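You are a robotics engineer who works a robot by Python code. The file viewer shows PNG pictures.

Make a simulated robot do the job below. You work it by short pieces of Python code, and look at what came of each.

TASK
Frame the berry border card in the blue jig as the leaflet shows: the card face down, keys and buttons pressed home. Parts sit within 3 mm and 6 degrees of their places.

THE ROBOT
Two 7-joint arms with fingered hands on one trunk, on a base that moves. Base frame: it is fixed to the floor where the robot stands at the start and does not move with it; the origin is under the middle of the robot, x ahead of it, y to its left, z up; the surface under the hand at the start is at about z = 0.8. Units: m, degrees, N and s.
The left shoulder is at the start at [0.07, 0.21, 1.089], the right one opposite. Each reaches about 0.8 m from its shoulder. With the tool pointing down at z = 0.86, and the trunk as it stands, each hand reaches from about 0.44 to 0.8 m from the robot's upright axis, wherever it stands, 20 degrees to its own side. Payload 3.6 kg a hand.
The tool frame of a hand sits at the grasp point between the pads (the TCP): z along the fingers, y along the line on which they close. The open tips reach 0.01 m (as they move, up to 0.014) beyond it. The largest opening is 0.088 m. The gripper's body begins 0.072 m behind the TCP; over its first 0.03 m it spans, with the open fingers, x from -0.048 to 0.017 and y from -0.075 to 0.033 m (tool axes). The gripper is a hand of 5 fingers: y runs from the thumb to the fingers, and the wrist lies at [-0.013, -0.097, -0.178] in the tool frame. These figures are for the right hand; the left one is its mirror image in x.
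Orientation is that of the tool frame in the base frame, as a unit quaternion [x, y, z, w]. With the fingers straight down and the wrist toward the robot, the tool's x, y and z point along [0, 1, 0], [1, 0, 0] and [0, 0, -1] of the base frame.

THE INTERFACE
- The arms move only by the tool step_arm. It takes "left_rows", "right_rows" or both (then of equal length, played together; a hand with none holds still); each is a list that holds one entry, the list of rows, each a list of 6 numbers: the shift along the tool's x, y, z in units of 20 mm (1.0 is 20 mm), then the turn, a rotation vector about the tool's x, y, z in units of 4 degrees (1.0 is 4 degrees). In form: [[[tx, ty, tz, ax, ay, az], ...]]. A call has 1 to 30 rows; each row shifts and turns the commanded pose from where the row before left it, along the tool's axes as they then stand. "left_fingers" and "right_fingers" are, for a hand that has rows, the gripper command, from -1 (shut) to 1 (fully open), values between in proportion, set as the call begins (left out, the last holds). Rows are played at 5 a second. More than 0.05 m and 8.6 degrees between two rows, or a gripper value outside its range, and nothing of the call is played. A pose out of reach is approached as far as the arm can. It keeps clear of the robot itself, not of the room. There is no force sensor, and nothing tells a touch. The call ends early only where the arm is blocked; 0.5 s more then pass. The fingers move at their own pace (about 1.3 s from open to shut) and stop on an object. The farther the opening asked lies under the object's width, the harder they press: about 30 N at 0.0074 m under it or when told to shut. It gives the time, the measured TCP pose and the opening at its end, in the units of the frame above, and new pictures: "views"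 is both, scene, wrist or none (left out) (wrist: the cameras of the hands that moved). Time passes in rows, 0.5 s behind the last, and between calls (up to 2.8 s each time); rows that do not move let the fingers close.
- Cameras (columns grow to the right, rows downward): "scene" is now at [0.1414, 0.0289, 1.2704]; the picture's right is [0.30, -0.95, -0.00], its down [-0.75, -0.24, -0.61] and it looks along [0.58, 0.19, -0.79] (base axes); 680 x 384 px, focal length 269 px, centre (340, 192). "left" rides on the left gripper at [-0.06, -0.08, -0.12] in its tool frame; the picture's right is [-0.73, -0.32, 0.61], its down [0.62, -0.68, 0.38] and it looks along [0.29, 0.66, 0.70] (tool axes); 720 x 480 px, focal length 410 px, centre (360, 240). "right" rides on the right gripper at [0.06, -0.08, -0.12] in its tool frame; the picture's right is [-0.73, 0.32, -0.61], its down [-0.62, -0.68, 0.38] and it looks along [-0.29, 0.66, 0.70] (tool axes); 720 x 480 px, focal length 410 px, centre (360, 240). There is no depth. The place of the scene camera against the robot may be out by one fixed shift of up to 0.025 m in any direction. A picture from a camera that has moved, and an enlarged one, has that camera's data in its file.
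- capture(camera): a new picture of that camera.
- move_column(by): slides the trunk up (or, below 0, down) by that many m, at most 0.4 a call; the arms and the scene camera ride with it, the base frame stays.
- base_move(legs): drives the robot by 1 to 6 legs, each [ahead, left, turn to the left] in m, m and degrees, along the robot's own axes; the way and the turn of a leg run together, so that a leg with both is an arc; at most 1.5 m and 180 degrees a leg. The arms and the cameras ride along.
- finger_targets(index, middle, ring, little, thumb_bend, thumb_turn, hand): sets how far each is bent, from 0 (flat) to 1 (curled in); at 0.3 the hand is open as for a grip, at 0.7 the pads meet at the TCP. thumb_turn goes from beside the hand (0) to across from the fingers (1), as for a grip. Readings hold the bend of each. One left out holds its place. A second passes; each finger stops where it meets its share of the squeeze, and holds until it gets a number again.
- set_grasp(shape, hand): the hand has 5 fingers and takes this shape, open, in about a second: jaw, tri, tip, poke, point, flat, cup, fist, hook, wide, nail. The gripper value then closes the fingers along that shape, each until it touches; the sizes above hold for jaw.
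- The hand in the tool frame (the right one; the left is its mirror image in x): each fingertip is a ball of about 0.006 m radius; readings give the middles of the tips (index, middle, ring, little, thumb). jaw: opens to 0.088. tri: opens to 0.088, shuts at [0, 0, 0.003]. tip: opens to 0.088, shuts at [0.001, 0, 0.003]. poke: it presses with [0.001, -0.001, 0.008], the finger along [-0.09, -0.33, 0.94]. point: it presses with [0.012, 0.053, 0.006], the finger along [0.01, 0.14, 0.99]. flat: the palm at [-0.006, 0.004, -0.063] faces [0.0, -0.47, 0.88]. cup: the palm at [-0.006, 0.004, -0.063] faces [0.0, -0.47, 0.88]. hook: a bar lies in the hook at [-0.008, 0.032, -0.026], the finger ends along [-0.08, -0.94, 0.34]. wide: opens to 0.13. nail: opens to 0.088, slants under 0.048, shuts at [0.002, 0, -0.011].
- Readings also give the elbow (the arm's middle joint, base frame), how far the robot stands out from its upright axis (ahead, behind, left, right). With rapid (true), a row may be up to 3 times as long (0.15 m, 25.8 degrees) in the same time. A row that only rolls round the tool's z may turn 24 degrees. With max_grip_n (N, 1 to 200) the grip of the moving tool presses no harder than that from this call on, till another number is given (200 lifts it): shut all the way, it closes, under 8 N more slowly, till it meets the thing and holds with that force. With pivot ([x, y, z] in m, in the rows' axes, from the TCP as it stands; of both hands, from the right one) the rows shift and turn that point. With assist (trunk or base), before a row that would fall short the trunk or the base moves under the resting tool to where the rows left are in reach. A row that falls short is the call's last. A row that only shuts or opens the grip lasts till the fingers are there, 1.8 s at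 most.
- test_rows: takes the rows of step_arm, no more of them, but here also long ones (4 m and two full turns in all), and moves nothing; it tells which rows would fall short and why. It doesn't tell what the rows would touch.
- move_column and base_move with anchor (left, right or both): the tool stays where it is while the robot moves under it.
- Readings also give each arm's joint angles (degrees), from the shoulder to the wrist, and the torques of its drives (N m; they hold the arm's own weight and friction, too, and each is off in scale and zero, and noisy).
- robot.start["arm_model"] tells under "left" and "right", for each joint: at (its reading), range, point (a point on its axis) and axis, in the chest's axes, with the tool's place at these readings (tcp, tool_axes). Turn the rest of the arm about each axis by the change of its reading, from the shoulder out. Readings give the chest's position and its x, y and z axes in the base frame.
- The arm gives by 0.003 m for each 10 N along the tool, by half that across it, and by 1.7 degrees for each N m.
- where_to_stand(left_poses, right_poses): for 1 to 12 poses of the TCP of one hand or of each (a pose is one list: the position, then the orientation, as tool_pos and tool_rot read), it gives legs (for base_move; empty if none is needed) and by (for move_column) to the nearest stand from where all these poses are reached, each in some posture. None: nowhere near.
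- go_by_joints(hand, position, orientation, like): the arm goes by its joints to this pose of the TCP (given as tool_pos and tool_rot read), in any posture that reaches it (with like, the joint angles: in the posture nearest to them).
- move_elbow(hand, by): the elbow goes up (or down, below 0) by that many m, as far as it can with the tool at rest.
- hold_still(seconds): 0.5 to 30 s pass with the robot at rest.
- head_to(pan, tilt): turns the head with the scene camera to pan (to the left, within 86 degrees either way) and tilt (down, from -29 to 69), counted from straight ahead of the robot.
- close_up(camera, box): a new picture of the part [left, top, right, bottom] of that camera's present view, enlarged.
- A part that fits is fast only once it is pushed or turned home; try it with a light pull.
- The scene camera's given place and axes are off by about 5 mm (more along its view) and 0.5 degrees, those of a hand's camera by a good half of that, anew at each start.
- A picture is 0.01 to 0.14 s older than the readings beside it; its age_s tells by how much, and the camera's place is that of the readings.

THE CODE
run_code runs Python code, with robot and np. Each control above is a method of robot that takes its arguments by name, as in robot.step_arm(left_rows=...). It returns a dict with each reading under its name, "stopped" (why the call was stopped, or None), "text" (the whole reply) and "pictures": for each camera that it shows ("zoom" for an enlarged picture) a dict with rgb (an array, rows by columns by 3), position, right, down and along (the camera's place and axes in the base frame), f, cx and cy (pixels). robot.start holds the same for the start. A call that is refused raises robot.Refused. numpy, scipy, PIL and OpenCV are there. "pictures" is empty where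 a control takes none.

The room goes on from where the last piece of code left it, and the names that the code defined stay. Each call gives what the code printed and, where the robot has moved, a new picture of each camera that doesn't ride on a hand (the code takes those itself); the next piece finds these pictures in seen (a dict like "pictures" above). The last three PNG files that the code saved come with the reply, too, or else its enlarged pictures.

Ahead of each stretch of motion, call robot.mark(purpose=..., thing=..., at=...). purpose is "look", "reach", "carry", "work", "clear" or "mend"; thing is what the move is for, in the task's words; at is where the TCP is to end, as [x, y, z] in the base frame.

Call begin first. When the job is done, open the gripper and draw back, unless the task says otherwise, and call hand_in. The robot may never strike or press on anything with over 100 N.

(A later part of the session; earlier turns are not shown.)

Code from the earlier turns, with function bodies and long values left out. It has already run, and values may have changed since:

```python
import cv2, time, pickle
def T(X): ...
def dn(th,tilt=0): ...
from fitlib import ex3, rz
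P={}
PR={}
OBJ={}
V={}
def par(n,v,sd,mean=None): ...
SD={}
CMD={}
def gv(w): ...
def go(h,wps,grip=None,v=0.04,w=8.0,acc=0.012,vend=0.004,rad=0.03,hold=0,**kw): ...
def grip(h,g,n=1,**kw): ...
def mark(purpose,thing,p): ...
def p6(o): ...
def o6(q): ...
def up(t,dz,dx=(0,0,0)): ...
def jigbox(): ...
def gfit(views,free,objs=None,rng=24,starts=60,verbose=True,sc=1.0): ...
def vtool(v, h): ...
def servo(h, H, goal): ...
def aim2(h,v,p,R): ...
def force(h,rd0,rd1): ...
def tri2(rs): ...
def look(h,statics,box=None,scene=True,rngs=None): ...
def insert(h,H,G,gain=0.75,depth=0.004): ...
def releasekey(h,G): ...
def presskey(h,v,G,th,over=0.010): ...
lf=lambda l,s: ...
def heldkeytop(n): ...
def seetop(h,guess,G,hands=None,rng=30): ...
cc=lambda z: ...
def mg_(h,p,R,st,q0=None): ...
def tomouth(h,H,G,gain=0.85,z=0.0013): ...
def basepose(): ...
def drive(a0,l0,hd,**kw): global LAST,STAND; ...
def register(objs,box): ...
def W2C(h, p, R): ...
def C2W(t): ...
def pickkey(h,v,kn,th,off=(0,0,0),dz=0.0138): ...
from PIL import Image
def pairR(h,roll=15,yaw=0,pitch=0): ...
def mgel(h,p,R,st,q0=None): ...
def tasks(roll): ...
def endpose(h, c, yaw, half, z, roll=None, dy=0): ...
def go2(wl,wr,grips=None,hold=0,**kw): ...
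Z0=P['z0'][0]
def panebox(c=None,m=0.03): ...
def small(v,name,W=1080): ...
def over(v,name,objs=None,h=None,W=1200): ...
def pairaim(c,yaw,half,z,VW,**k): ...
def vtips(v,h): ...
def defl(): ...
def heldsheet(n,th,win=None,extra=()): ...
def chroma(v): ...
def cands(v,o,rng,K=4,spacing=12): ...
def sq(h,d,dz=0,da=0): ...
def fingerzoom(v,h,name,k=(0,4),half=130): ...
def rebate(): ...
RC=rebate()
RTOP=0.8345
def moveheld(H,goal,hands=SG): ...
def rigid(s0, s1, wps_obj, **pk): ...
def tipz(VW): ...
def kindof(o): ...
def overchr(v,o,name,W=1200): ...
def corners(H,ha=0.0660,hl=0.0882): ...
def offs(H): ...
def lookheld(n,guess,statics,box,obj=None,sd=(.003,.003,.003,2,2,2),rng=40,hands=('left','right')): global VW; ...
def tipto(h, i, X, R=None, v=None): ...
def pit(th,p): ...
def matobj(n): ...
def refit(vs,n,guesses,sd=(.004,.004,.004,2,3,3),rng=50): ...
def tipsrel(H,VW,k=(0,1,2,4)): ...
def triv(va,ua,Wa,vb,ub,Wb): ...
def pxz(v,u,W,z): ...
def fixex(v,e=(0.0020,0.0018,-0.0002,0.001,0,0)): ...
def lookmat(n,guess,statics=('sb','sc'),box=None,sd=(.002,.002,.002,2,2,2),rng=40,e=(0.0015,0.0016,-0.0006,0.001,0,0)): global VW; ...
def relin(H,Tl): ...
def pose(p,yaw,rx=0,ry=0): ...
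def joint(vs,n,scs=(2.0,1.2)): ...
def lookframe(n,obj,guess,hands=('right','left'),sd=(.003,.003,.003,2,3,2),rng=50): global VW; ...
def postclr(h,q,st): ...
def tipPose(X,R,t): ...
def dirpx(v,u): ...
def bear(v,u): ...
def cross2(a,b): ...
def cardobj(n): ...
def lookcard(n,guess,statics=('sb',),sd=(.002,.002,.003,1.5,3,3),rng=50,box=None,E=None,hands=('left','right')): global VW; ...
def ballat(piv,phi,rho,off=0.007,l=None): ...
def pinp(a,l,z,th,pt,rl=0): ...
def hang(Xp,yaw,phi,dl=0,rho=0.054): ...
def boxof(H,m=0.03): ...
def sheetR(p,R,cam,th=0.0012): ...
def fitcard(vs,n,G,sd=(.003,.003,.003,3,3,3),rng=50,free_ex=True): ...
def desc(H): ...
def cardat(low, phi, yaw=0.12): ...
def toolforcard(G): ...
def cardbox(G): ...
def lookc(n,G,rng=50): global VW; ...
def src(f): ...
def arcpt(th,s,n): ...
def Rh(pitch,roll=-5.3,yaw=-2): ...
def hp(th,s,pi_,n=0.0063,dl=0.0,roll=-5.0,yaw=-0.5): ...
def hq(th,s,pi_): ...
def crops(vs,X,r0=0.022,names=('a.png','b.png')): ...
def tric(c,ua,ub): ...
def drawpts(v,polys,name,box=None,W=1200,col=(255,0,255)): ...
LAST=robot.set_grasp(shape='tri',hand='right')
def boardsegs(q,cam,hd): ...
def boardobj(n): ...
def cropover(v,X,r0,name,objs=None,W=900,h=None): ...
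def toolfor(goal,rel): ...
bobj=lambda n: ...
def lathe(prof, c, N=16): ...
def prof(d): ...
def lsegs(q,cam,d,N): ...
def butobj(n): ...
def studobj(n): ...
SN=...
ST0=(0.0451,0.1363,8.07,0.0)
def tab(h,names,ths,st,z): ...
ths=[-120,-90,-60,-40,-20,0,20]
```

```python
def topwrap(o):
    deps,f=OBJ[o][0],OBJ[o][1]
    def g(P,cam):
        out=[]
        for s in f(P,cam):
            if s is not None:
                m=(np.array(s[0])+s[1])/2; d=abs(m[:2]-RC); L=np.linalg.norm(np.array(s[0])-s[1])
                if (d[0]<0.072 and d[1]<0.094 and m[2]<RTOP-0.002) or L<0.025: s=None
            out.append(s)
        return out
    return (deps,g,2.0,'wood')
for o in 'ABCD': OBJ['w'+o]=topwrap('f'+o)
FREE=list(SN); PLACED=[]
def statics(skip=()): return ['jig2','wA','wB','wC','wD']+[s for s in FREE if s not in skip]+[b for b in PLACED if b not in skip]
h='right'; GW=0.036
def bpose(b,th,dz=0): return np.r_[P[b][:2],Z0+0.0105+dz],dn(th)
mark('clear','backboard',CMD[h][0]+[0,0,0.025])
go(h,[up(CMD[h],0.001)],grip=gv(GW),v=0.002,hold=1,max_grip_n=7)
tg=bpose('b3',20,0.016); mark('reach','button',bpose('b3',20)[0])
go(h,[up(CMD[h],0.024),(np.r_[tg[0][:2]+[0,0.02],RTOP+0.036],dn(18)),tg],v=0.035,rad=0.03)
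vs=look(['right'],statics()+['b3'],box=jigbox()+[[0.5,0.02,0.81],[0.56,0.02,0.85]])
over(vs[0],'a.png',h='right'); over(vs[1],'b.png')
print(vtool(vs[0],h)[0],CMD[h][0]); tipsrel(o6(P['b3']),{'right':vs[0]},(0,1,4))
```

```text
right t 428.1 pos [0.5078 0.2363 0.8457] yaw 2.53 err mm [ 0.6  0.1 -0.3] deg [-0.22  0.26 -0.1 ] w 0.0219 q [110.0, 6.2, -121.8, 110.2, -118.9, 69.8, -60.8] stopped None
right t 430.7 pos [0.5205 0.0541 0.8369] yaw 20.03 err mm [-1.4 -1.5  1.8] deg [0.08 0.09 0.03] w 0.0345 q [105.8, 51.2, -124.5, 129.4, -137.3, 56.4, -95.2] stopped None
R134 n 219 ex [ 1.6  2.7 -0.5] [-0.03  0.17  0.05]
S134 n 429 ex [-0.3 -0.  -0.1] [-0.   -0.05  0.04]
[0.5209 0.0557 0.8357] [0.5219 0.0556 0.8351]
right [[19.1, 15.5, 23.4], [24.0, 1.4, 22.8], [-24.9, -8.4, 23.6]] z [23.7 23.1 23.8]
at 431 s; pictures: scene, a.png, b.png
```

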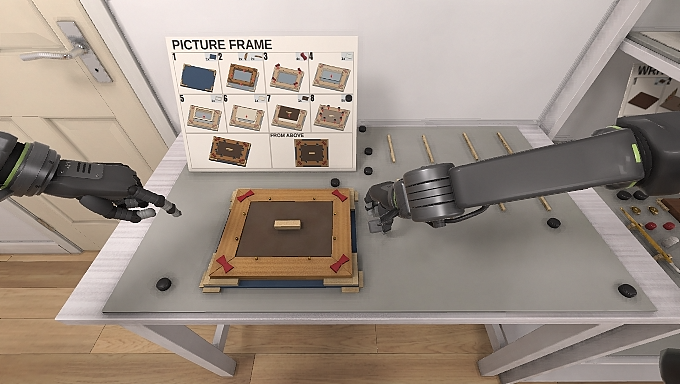

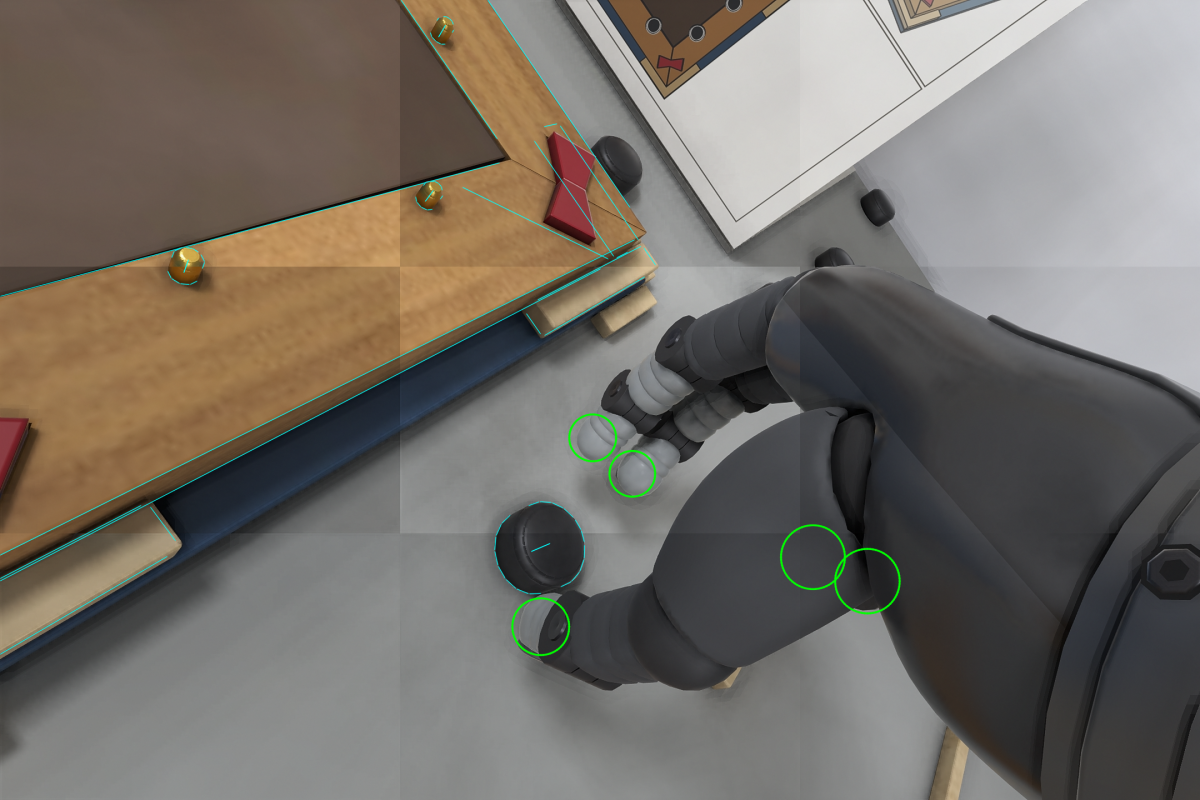

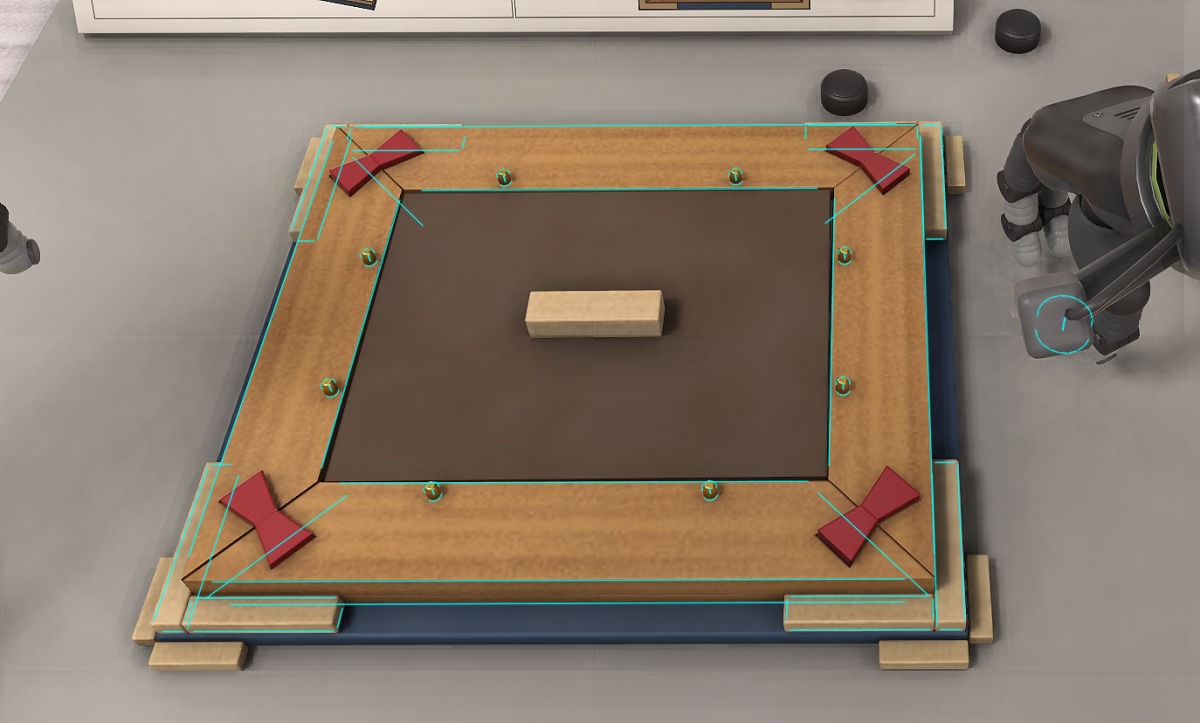

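```python
def elb(h): 
    e=T(LAST[h+'_elbow']); print(h,'elbow',e.round(3),'shelf clearance',round(float(np.hypot(max(0.33-e[0],0),max(e[1]+0.48,0))-0.06),3))
elb(h)
OBJ['bbF']=bobj('bbF'); par('bbF',P['bb5'],[0.001,0.001,0.0005,0.5,0.2,0.2])
gp=aim2(h,vs[0],*bpose('b3',20,-0.0003)); print(gp[0])
go(h,[gp],v=0.006,vend=0.003)
vs=look(['right'],statics()+['b3'],scene=False)
print(vtool(vs[0],h)[0],CMD[h][0]); tipsrel(o6(P['b3']),{'right':vs[0]},(0,1,4))
cropover(vs[0],P['b3'][:3],0.045,'a.png',['b3']);
```

```text
right elbow [ 0.376 -0.254  1.133] shelf clearance 0.166
[0.5229 0.0556 0.8183]
right t 432.1 pos [0.5224 0.0556 0.8189] yaw 20.03 err mm [-0.5  0.1  0.6] deg [ 0.09 -0.08  0.03] w 0.0345 q [103.0, 50.5, -124.8, 128.1, -140.6, 55.8, -93.8] stopped None
R135 n 210 ex [1.6 3.3 0.4] [-0.01  0.14 -0.03]
[0.5228 0.0577 0.8186] [0.5229 0.0556 0.8183]
right [[21.1, 17.5, 6.4], [26.0, 3.4, 5.8], [-22.9, -6.4, 6.4]] z [6.7 6.1 6.7]
at 432 s; pictures: scene, a.png
```

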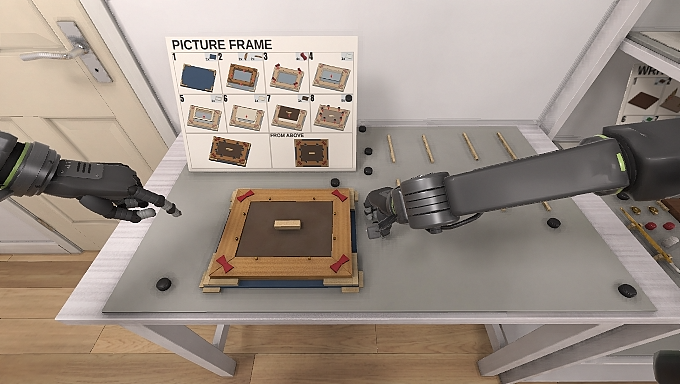

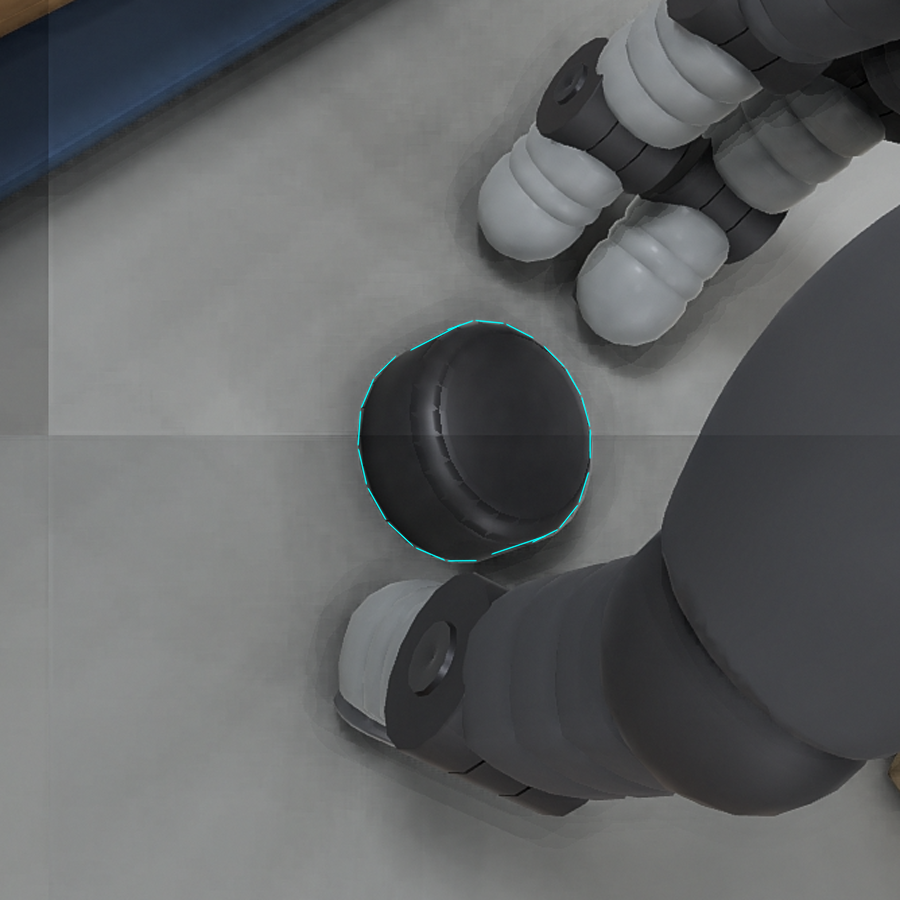

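```python
go(h,[up(CMD[h],0.0003,(-0.0003,-0.0012,0))],grip=-1,v=0.002,hold=4,max_grip_n=7)
print(LAST['right_fingertips'],LAST['right_width'])
def heldbut(vs,n,G,sd=(.003,.003,.003,0.01,3,3),rng=40):
    par(n,p6(G),sd); OBJ[n]=butobj(n)
    for v in vs: V[v]['objs']=[o for o in V[v]['objs'] if o!=n]+[n]
    gfit(vs,[n],[n],rng,120); H=o6(P[n]); print(n,P[n].round(4),'sd',(SD[n]*[1e3,1e3,1e3,1,1,1]).round(2)); return H
vs=look(['right'],statics(),scene=False)
H=heldbut(vs,'hb',o6(P['b3']),sd=(.003,.003,.0003,.01,.5,.5))
p_,R_=vtool(vs[0],h); relb=(R_.T@(H[0]-p_),R_.T@H[1]); print('rel',relb[0]*1000,p_); tipsrel(H,{'right':vs[0]},(0,1,4))
cropover(vs[0],P['b3'][:3],0.045,'a.png',['hb']);
```

```text
right t 433.6 pos [0.5223 0.0533 0.8196] yaw 20.03 err mm [-0.3 -1.1  1. ] deg [0.15 0.17 0.03] w 0.008 q [103.1, 50.8, -124.9, 128.2, -140.3, 55.6, -94.1] stopped None
[[0.0077, 0.0116, 0.0037], [-0.0074, 0.0087, 0.004], [-0.0208, -0.0059, -0.0488], [-0.0311, -0.0072, -0.0544], [0.0001, -0.0176, 0.0033]] 0.008
R136 n 166 ex [2.2 2.1 0.2] [-0.05  0.14  0.01]
R136.hb:27/30(0.4)
hb [ 0.5198  0.0546  0.8089 -0.     -0.1298  0.0792] sd [0.2  0.07 0.23 0.01 0.43 0.47]
rel [ 1.5542 -3.1371 10.2525] [0.5233 0.0542 0.8191]
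right [[11.8, 10.8, 6.6], [14.2, -4.4, 6.2], [-13.1, -6.3, 7.0]] z [6.8 6.4 7.2]
at 434 s; pictures: scene, a.png
```

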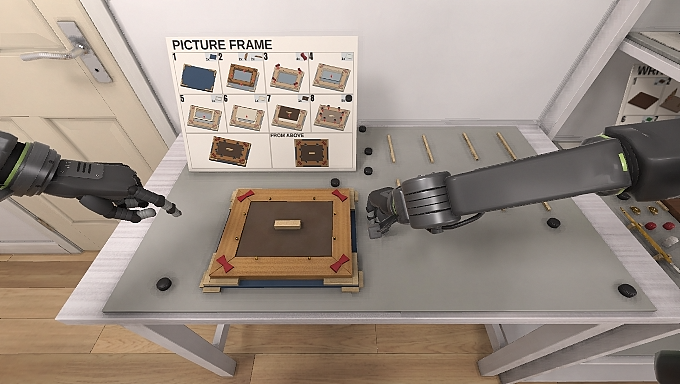

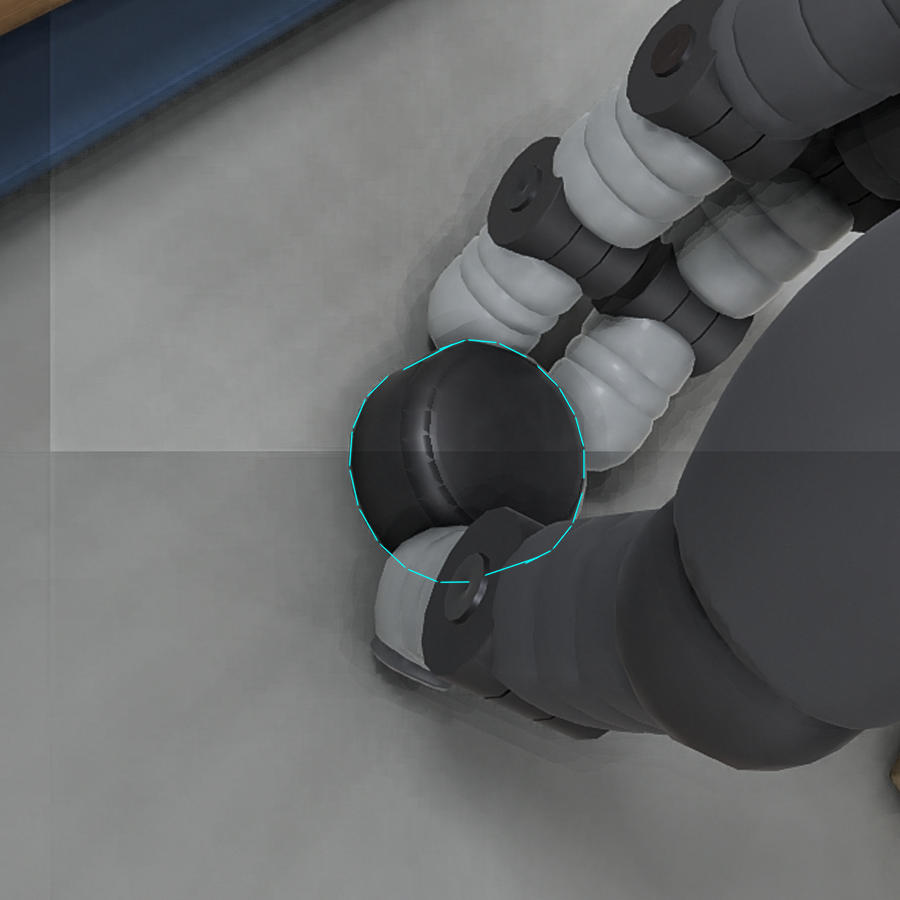

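```python
def rotfor(th,rel):
    # tool orientation at turn th that holds the button upright
    R=dn(th); ax=R@rel[1][:,2]; w=np.cross(ax,[0,0,1]); return ex3(w)@R
def overstud(s,th,rel,dz):
    R=rotfor(th,rel); return np.r_[P[s],RTOP+dz]-R@rel[0],R
def lookstud(n,s,G,hands=('right','left'),scene=True):
    vs=look(list(hands),statics(),scene=scene)
    H=heldbut(vs,n,G)
    for v in vs: PR['ex_'+v]=(P['ex_'+v].copy(),np.array([0.0002 if v[0]=='S' else 0.0005]*3+[0.0005 if v[0]=='S' else 0.001]*3))
    gfit(vs,[n]+['ex_'+v for v in vs],None,8,20,verbose=False); H=o6(P[n])
    print({v:len(V[v]['E'].get(n,[[]])[0]) for v in vs})
    print('button - stud mm',((H[0]-np.r_[P[s],RTOP])*1000).round(2),'tilt',P[n][4:].round(1))
    Image.fromarray(np.hstack([cropover(v,H[0]+[0,0,0.002],0.03,None,[n,s],W=600) for v in vs])).save('a.png')
    return vs,H
s='sRN'; tg=overstud(s,20,relb,0.010); OFFR=np.array([0.001,0.0015,0.0003]); tg=(tg[0]-OFFR,tg[1])
mark('carry','button',tg[0]-[0,0,0.010])
c=CMD[h]; go(h,[(np.r_[c[0][:2],tg[0][2]+0.004],c[1]),up(tg,0.006),tg],v=0.025,rad=0.02)
vs,H=lookstud('hb',s,(np.r_[P[s],RTOP+0.010],np.eye(3)))
p_,R_=vtool(vs[0],h); print('rel',R_.T@(H[0]-p_)*1000)
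```

```text
right t 435.6 pos [0.4802 0.1407 0.8549] yaw 19.87 err mm [-0.5 -0.1  0.5] deg [ 0.04  0.32 -0.13] w 0.0092 q [104.2, 34.7, -117.1, 131.2, -133.4, 68.0, -81.9] stopped None
R137 n 149 ex [ 0.6  2.8 -0.4] [-0.11  0.03  0.07]
L137 n 307 ex [1.1 0.6 0.6] [-0.11 -0.06 -0.05]
S137 n 353 ex [-0.1  0.2 -0.1] [-0.02 -0.03  0.04]
R137.hb:25/28(0.3) L137.hb:16/18(0.4) S137.hb:8/11(0.4)
hb [0.4792 0.1418 0.8445 0.     0.2907 3.9049] sd [0.12 0.07 0.11 0.01 0.63 0.82]
{'R137': 27, 'L137': 18, 'S137': 10}
button - stud mm [ 1.06 -0.89  9.94] tilt [0.2 3.9]
rel [-0.2591 -0.6338  9.6812]
at 436 s; pictures: scene, a.png
```

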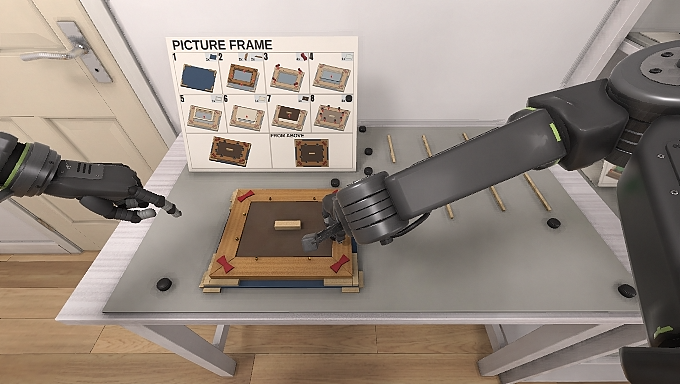

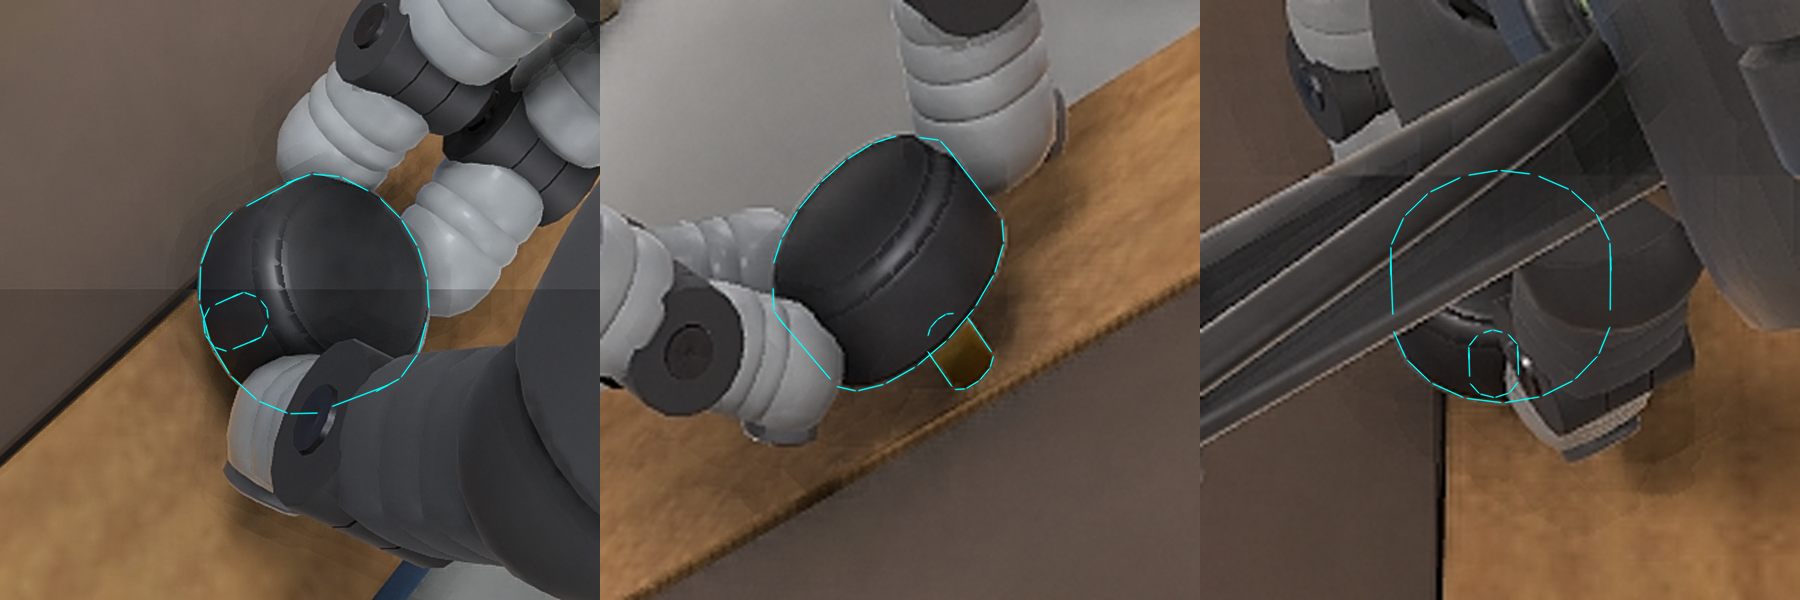

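```python
def upright(H,f=1.0):
    w=np.cross(H[1][:,2],[0,0,1]); return ex3(w*f)@H[1]
g=(np.r_[P[s],RTOP+0.0068],upright(H,0.8))
go(h,[servo(h,H,g)],v=0.002,w=1.5,vend=0.002)
vs,H=lookstud('hb',s,g)
p_,R_=vtool(vs[0],h); print('rel',R_.T@(H[0]-p_)*1000)
```

```text
right t 436.6 pos [0.4789 0.1423 0.8541] yaw 19.99 err mm [-0.2  0.6  2.7] deg [ 0.1  -0.11 -0.03] w 0.0092 q [103.2, 33.7, -117.8, 132.9, -138.7, 71.1, -78.8] stopped None
R138 n 146 ex [2.  2.5 0.9] [-0.03  0.26 -0.03]
L138 n 308 ex [1.1 0.5 0.7] [-0.11 -0.04 -0.04]
S138 n 354 ex [-0.1  0.1 -0.1] [-0.01 -0.03  0.05]
R138.hb:26/29(0.3) L138.hb:14/17(0.4) S138.hb:9/13(0.7)
hb [ 0.4783  0.143   0.8418 -0.      0.9267  1.0756] sd [0.12 0.07 0.1  0.01 0.63 0.84]
{'R138': 28, 'L138': 17, 'S138': 11}
button - stud mm [0.09 0.31 7.31] tilt [0.9 1.1]
rel [ 0.0317 -1.9621 12.2531]
at 437 s; pictures: scene, a.png
```

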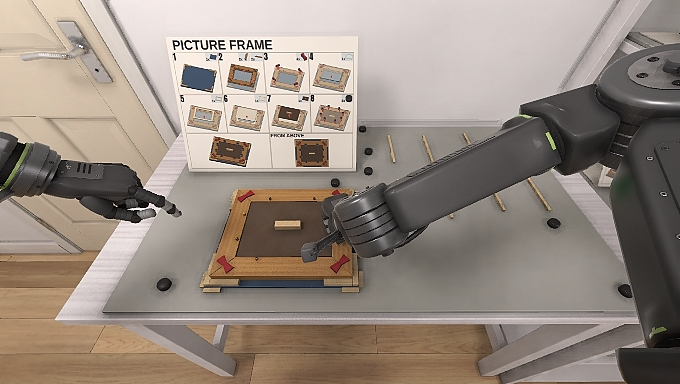

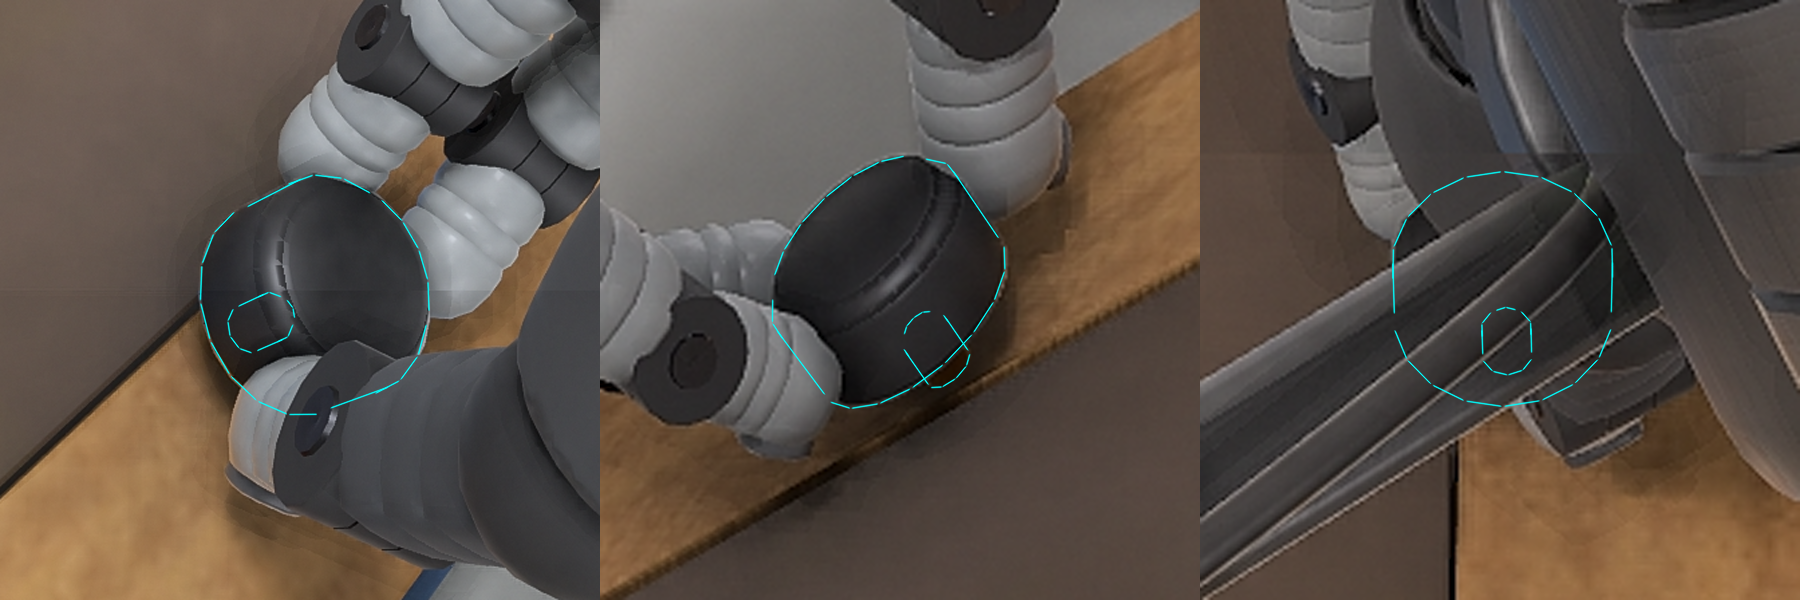

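```python
rd0=dict(LAST)
g=(np.r_[P[s],RTOP-0.0008],H[1])
go(h,[servo(h,H,g)],v=0.002,vend=0.002)
vs,H=lookstud('hb',s,up(g,0.002))
p_,R_=vtool(vs[0],h); print('rel',R_.T@(H[0]-p_)*1000,'force',force(h,rd0,LAST))
```

```text
right t 437.9 pos [0.4783 0.1407 0.8465] yaw 19.99 err mm [-0.7 -0.7  3.2] deg [ 0.1  -0.11 -0.03] w 0.0096 q [102.2, 33.4, -118.3, 132.6, -140.0, 71.1, -78.3] stopped None
R139 n 152 ex [ 1.4  2.1 -0. ] [-0.12  0.14 -0.01]
L139 n 301 ex [1.4 0.6 0.6] [-0.14 -0.03 -0.06]
S139 n 355 ex [ 0.   0.1 -0.1] [-0.02 -0.03  0.05]
R139.hb:26/28(0.3) L139.hb:14/18(0.4) S139.hb:10/17(0.5)
hb [0.4779 0.1433 0.8356 0.     0.8891 1.1637] sd [0.12 0.07 0.11 0.01 0.64 0.85]
{'R139': 27, 'L139': 17, 'S139': 14}
button - stud mm [-0.21  0.57  1.11] tilt [0.8 1.2]
rel [ 2.0582 -0.4285 10.19  ] force [-1.1 -0.8 -3.2]
at 438 s; pictures: scene, a.png
```

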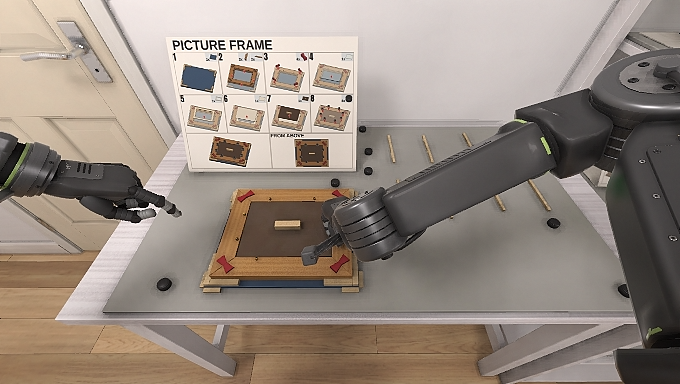

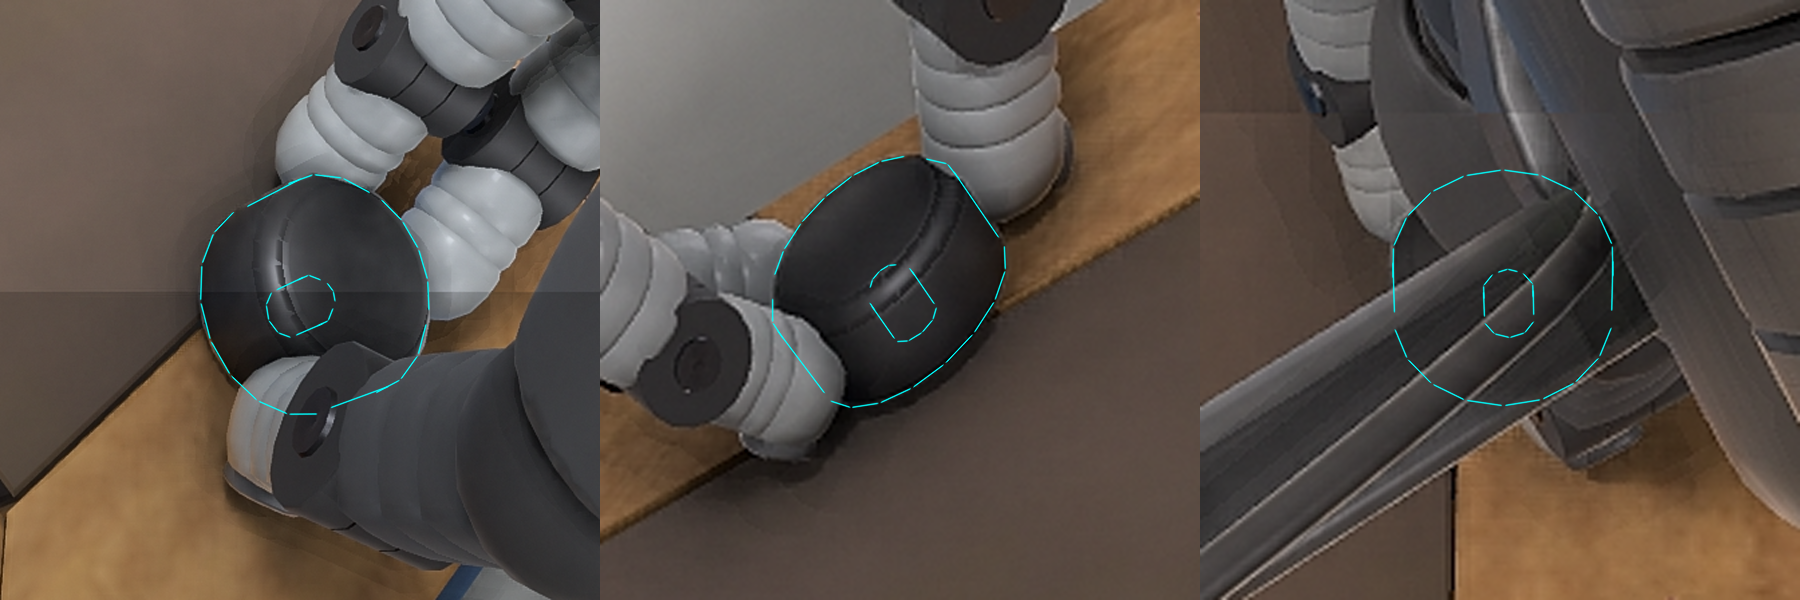

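```python
mark('work','button',np.r_[P[s],RTOP+0.02])
go(h,[up(CMD[h],0.002)],grip=gv(0.032),v=0.002,hold=1)
top=(np.r_[P[s],RTOP+0.027]-OFFR,dn(20))
go(h,[top],v=0.008)
vs,H=lookstud('hb',s,(np.r_[P[s],RTOP],np.eye(3)))
print(vtool(vs[0],h)[0]-np.r_[P[s],RTOP])
```

```text
right t 439.1 pos [0.4789 0.1416 0.8476] yaw 20.05 err mm [-0.   0.2  2.3] deg [ 0.1  -0.11  0.02] w 0.0358 q [102.3, 33.5, -118.2, 132.5, -139.8, 71.1, -78.5] stopped None
right t 440.3 pos [0.4769 0.1414 0.8617] yaw 19.87 err mm [-0.2  0.2  0.5] deg [-0.1   0.24 -0.13] w 0.0313 q [104.9, 34.5, -116.2, 131.9, -132.3, 69.2, -82.0] stopped None
R140 n 157 ex [1.1 2.4 0.8] [-0.01  0.11  0.05]
L140 n 307 ex [1.  0.5 0.6] [-0.14 -0.06 -0.05]
S140 n 346 ex [-0.1  0.   0.1] [-0.01 -0.02  0.03]
R140.hb:31/33(0.4) L140.hb:19/19(0.4) S140.hb:8/12(0.9)
hb [0.4782 0.1433 0.8361 0.     1.1374 1.4236] sd [0.12 0.07 0.11 0.01 0.61 1.02]
{'R140': 33, 'L140': 19, 'S140': 10}
button - stud mm [0.06 0.62 1.58] tilt [1.5 1.4]
[-0.0012  0.      0.0274]
at 440 s; pictures: scene, a.png
```

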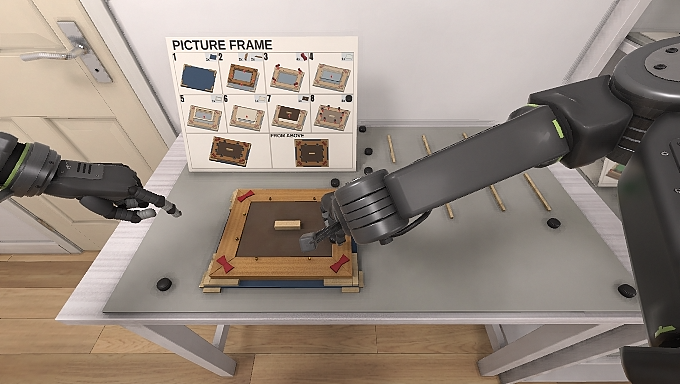

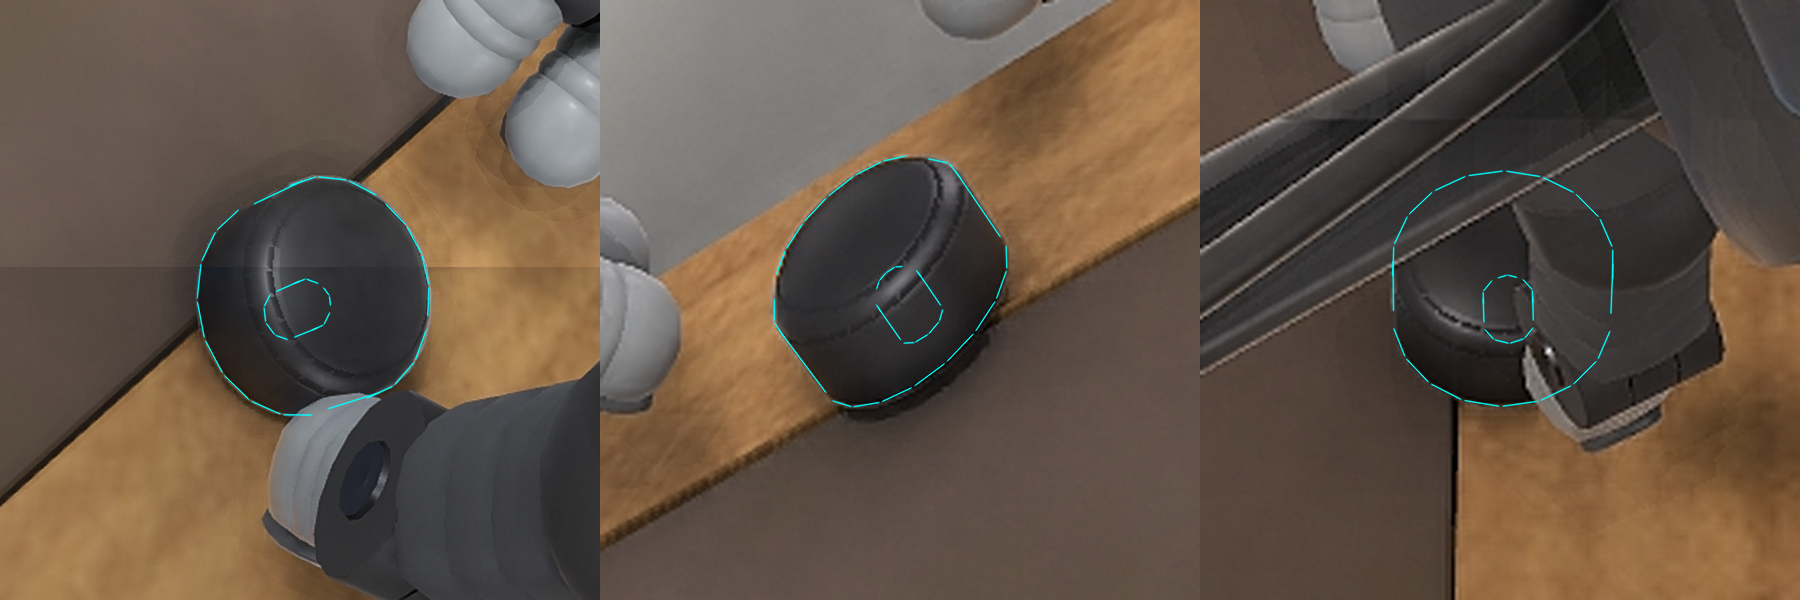

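```python
c=CMD[h]; pr=lambda z:(np.r_[P[s]+[0.0005,0]-OFFR[:2],RTOP+z-OFFR[2]],dn(20))
go(h,[pr(0.025)],grip=-1,v=0.001,vend=0.001,hold=2,max_grip_n=10)
rd0=dict(LAST)
go(h,[pr(0.017)],v=0.003,vend=0.002)
print('force',force(h,rd0,LAST))
vs,H=lookstud('hb',s,(np.r_[P[s],RTOP+0.001],np.eye(3)))
print(vtool(vs[0],h)[0]-np.r_[P[s],RTOP]); tipsrel(H,{'right':vs[0]},(0,1,4))
```

```text
right t 442.9 pos [0.4784 0.1411 0.8593] yaw 19.87 err mm [ 0.7 -0.1  0.1] deg [-0.1   0.24 -0.13] w 0.0 q [104.5, 34.5, -116.4, 131.8, -132.8, 69.0, -81.9] stopped None
right t 444.2 pos [0.4777 0.1408 0.856 ] yaw 20.03 err mm [ 0.1 -0.4  4.8] deg [-0.01  0.16  0.03] w 0.0 q [103.8, 34.5, -116.7, 131.6, -133.6, 68.8, -81.7] stopped None
force [ 2.   0.4 -8.5]
R141 n 156 ex [1.6 3.  0.9] [-0.12  0.17 -0.  ]
L141 n 305 ex [0.4 0.5 0.6] [-0.14 -0.01 -0.02]
S141 n 349 ex [-0.3  0.   0.2] [-0.02 -0.02  0.02]
R141.hb:20/22(0.6) L141.hb:14/16(0.5) S141.hb:9/14(0.6)
hb [ 0.4782  0.143   0.8347 -0.      1.2184 -1.1775] sd [0.14 0.08 0.13 0.01 0.75 1.23]
{'R141': 23, 'L141': 16, 'S141': 13}
button - stud mm [0.03 0.43 0.24] tilt [ 1.8 -0.3]
[-0.0001 -0.0002  0.0217]
right [[-2.9, 6.4, 18.8], [3.8, -6.6, 18.5], [-3.0, -3.3, 18.8]] z [45.1 44.4 44.8]
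at 444 s; pictures: scene, a.png
```

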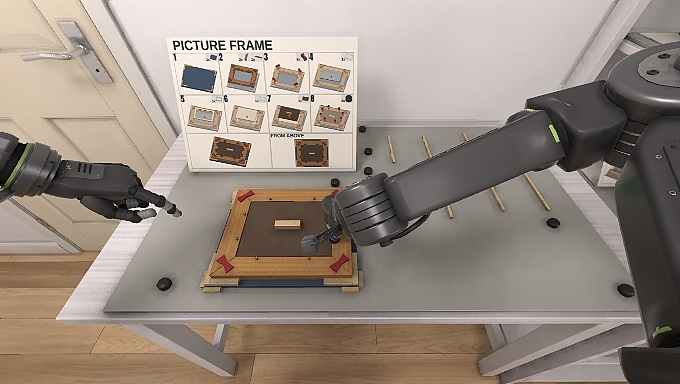

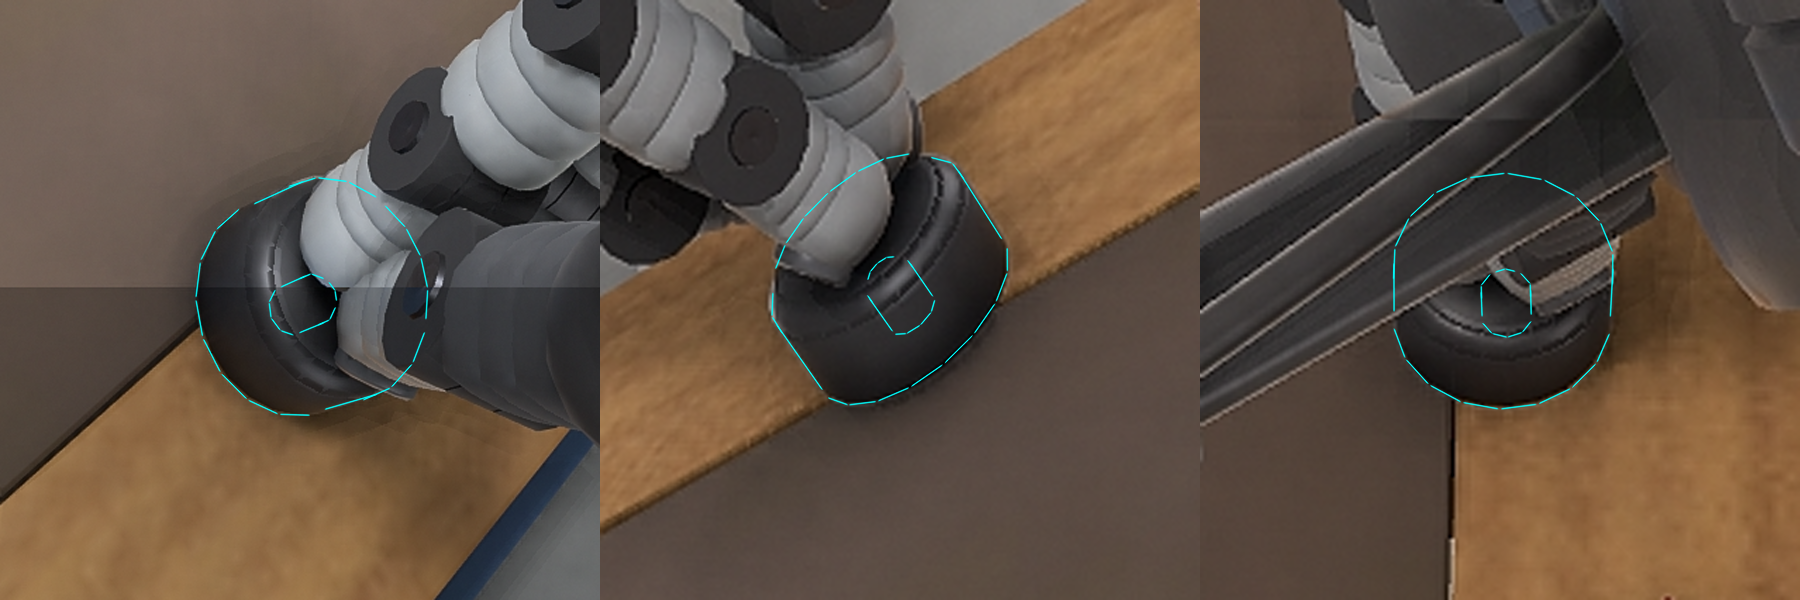

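```python
go(h,[pr(0.0115)],v=0.003,vend=0.002)
print('force',force(h,rd0,LAST))
vs,H=lookstud('hb',s,(np.r_[P[s],RTOP+0.000],np.eye(3)))
print(vtool(vs[0],h)[0]-np.r_[P[s],RTOP])
```

```text
right t 445.3 pos [0.4777 0.1412 0.8559] yaw 20.03 err mm [ 0.  -0.  10.2] deg [ 0.09 -0.08  0.03] w 0.0 q [103.6, 34.4, -116.7, 131.3, -133.9, 68.8, -81.7] stopped None
force [  2.3   3.7 -24.1]
R142 n 167 ex [2.2 3.  0.5] [-0.15  0.04 -0.02]
L142 n 302 ex [0.6 2.4 0. ] [-0.12 -0.01 -0.13]
S142 n 354 ex [-0.   0.   0.1] [-0.01 -0.02  0.03]
R142.hb:21/26(0.6) L142.hb:16/17(0.4) S142.hb:12/15(0.7)
hb [0.478  0.1432 0.8345 0.     2.1392 0.0228] sd [0.13 0.08 0.12 0.01 0.74 1.1 ]
{'R142': 26, 'L142': 16, 'S142': 12}
button - stud mm [-0.11  0.47 -0.02] tilt [ 2.2 -0. ]
[ 0.0007 -0.0001  0.0215]
at 445 s; pictures: scene, a.png
```

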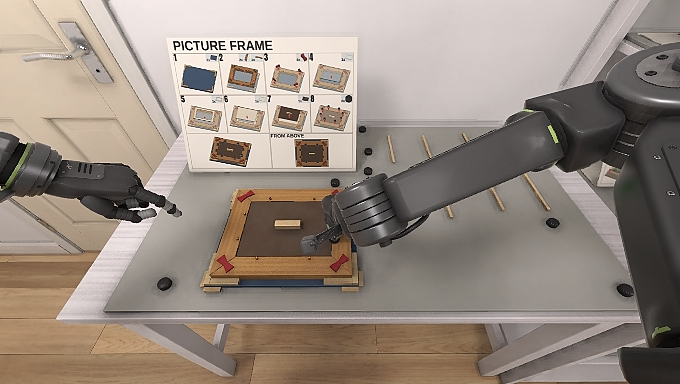

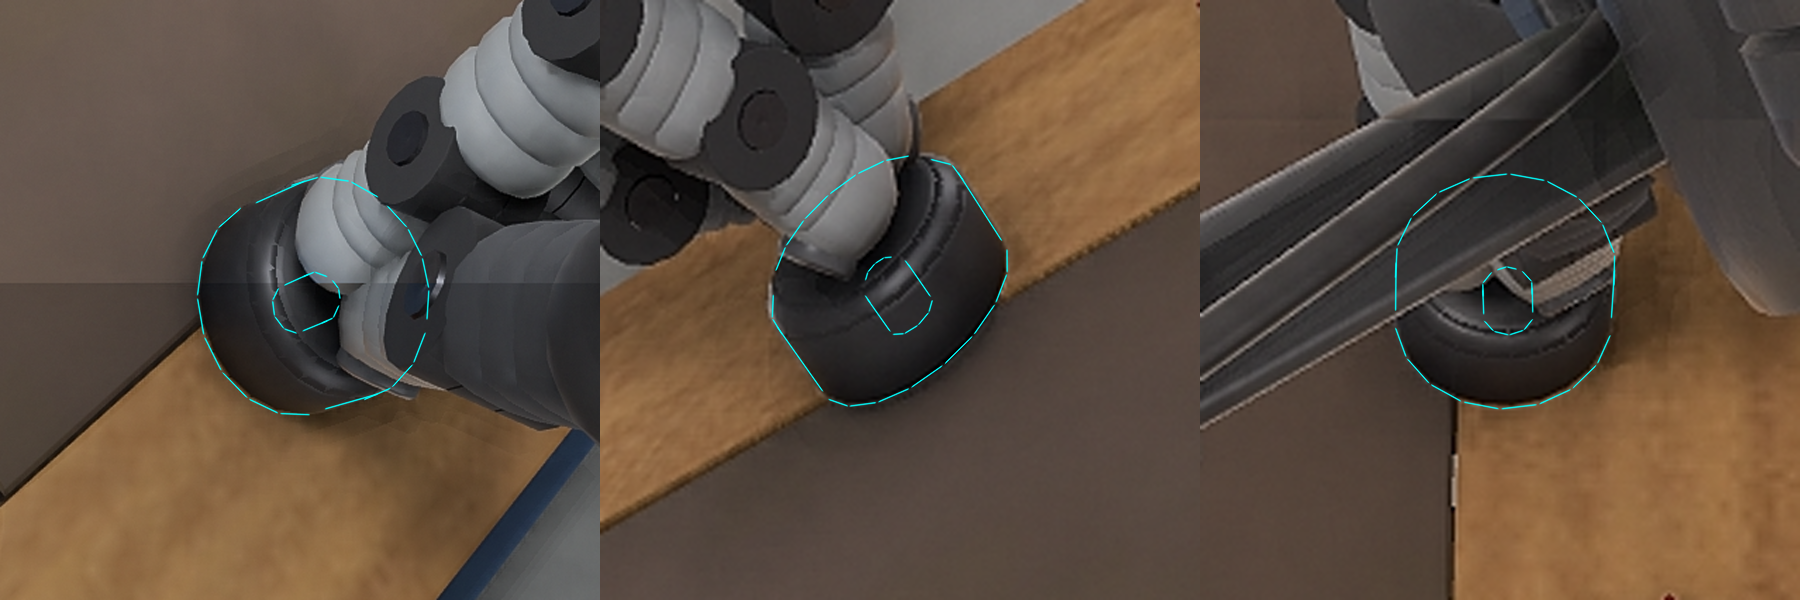

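```python
go(h,[pr(0.024)],v=0.006,vend=0.004)
go(h,[pr(0.025)],grip=gv(0.032),v=0.002,hold=2)
go(h,[pr(0.0105)],v=0.006,vend=0.003)
grip(h,-1,2,max_grip_n=2)
rd0=dict(LAST); print(LAST['right_width'],LAST['right_fingertips'])
vs,H=lookstud('hb',s,(np.r_[P[s],RTOP+0.000],np.eye(3)))
print(vtool(vs[0],h)[0]-np.r_[P[s],RTOP]); tipsrel(H,{'right':vs[0]},(0,1,4))
```

```text
right t 446.4 pos [0.4765 0.1404 0.8582] yaw 19.87 err mm [-1.2 -0.8 -0. ] deg [ 0.15  0.17 -0.13] w 0.0 q [104.2, 34.6, -116.3, 131.9, -133.1, 69.2, -81.9] stopped None
right t 447.5 pos [0.4775 0.1406 0.8602] yaw 19.87 err mm [-0.2 -0.6  1. ] deg [ 0.15  0.17 -0.13] w 0.0313 q [106.2, 34.3, -117.2, 132.1, -131.9, 68.4, -81.4] stopped None
right t 448.7 pos [0.4772 0.1412 0.8463] yaw 19.87 err mm [-0.5 -0.   1.6] deg [ 0.15  0.17 -0.13] w 0.0315 q [104.0, 33.8, -118.2, 131.4, -134.7, 68.2, -80.4] stopped None
right t 450.1 pos [0.4776 0.141  0.8463] yaw 19.87 err mm [-0.1 -0.2  1.6] deg [ 0.15  0.17 -0.13] w 0.015 q [104.1, 33.8, -118.2, 131.4, -134.7, 68.2, -80.4] stopped None
0.015 [[0.007, 0.0131, 0.0038], [-0.0058, 0.0104, 0.0024], [-0.0211, -0.0061, -0.0483], [-0.03, -0.006, -0.0535], [-0.0006, -0.0168, 0.0024]]
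R143 n 151 ex [1.4 2.9 0.3] [-0.08  0.03  0.09]
L143 n 304 ex [2.6 1.  0.2] [-0.08  0.01  0.01]
S143 n 353 ex [-0.2  0.1 -0.2] [-0.01 -0.04  0.04]
R143.hb:30/34(0.3) L143.hb:17/19(0.3) S143.hb:8/13(0.5)
hb [ 0.4775  0.1429  0.8347 -0.     -0.5185  0.5159] sd [0.12 0.07 0.11 0.01 0.6  0.99]
{'R143': 32, 'L143': 18, 'S143': 9}
button - stud mm [-0.62  0.17  0.21] tilt [-0.6  0.6]
[-0.0001  0.      0.0116]
right [[10.4, 10.8, 7.8], [12.2, -2.2, 9.1], [-15.1, -6.5, 8.8]] z [33.7 35.1 35.1]
at 450 s; pictures: scene, a.png
```

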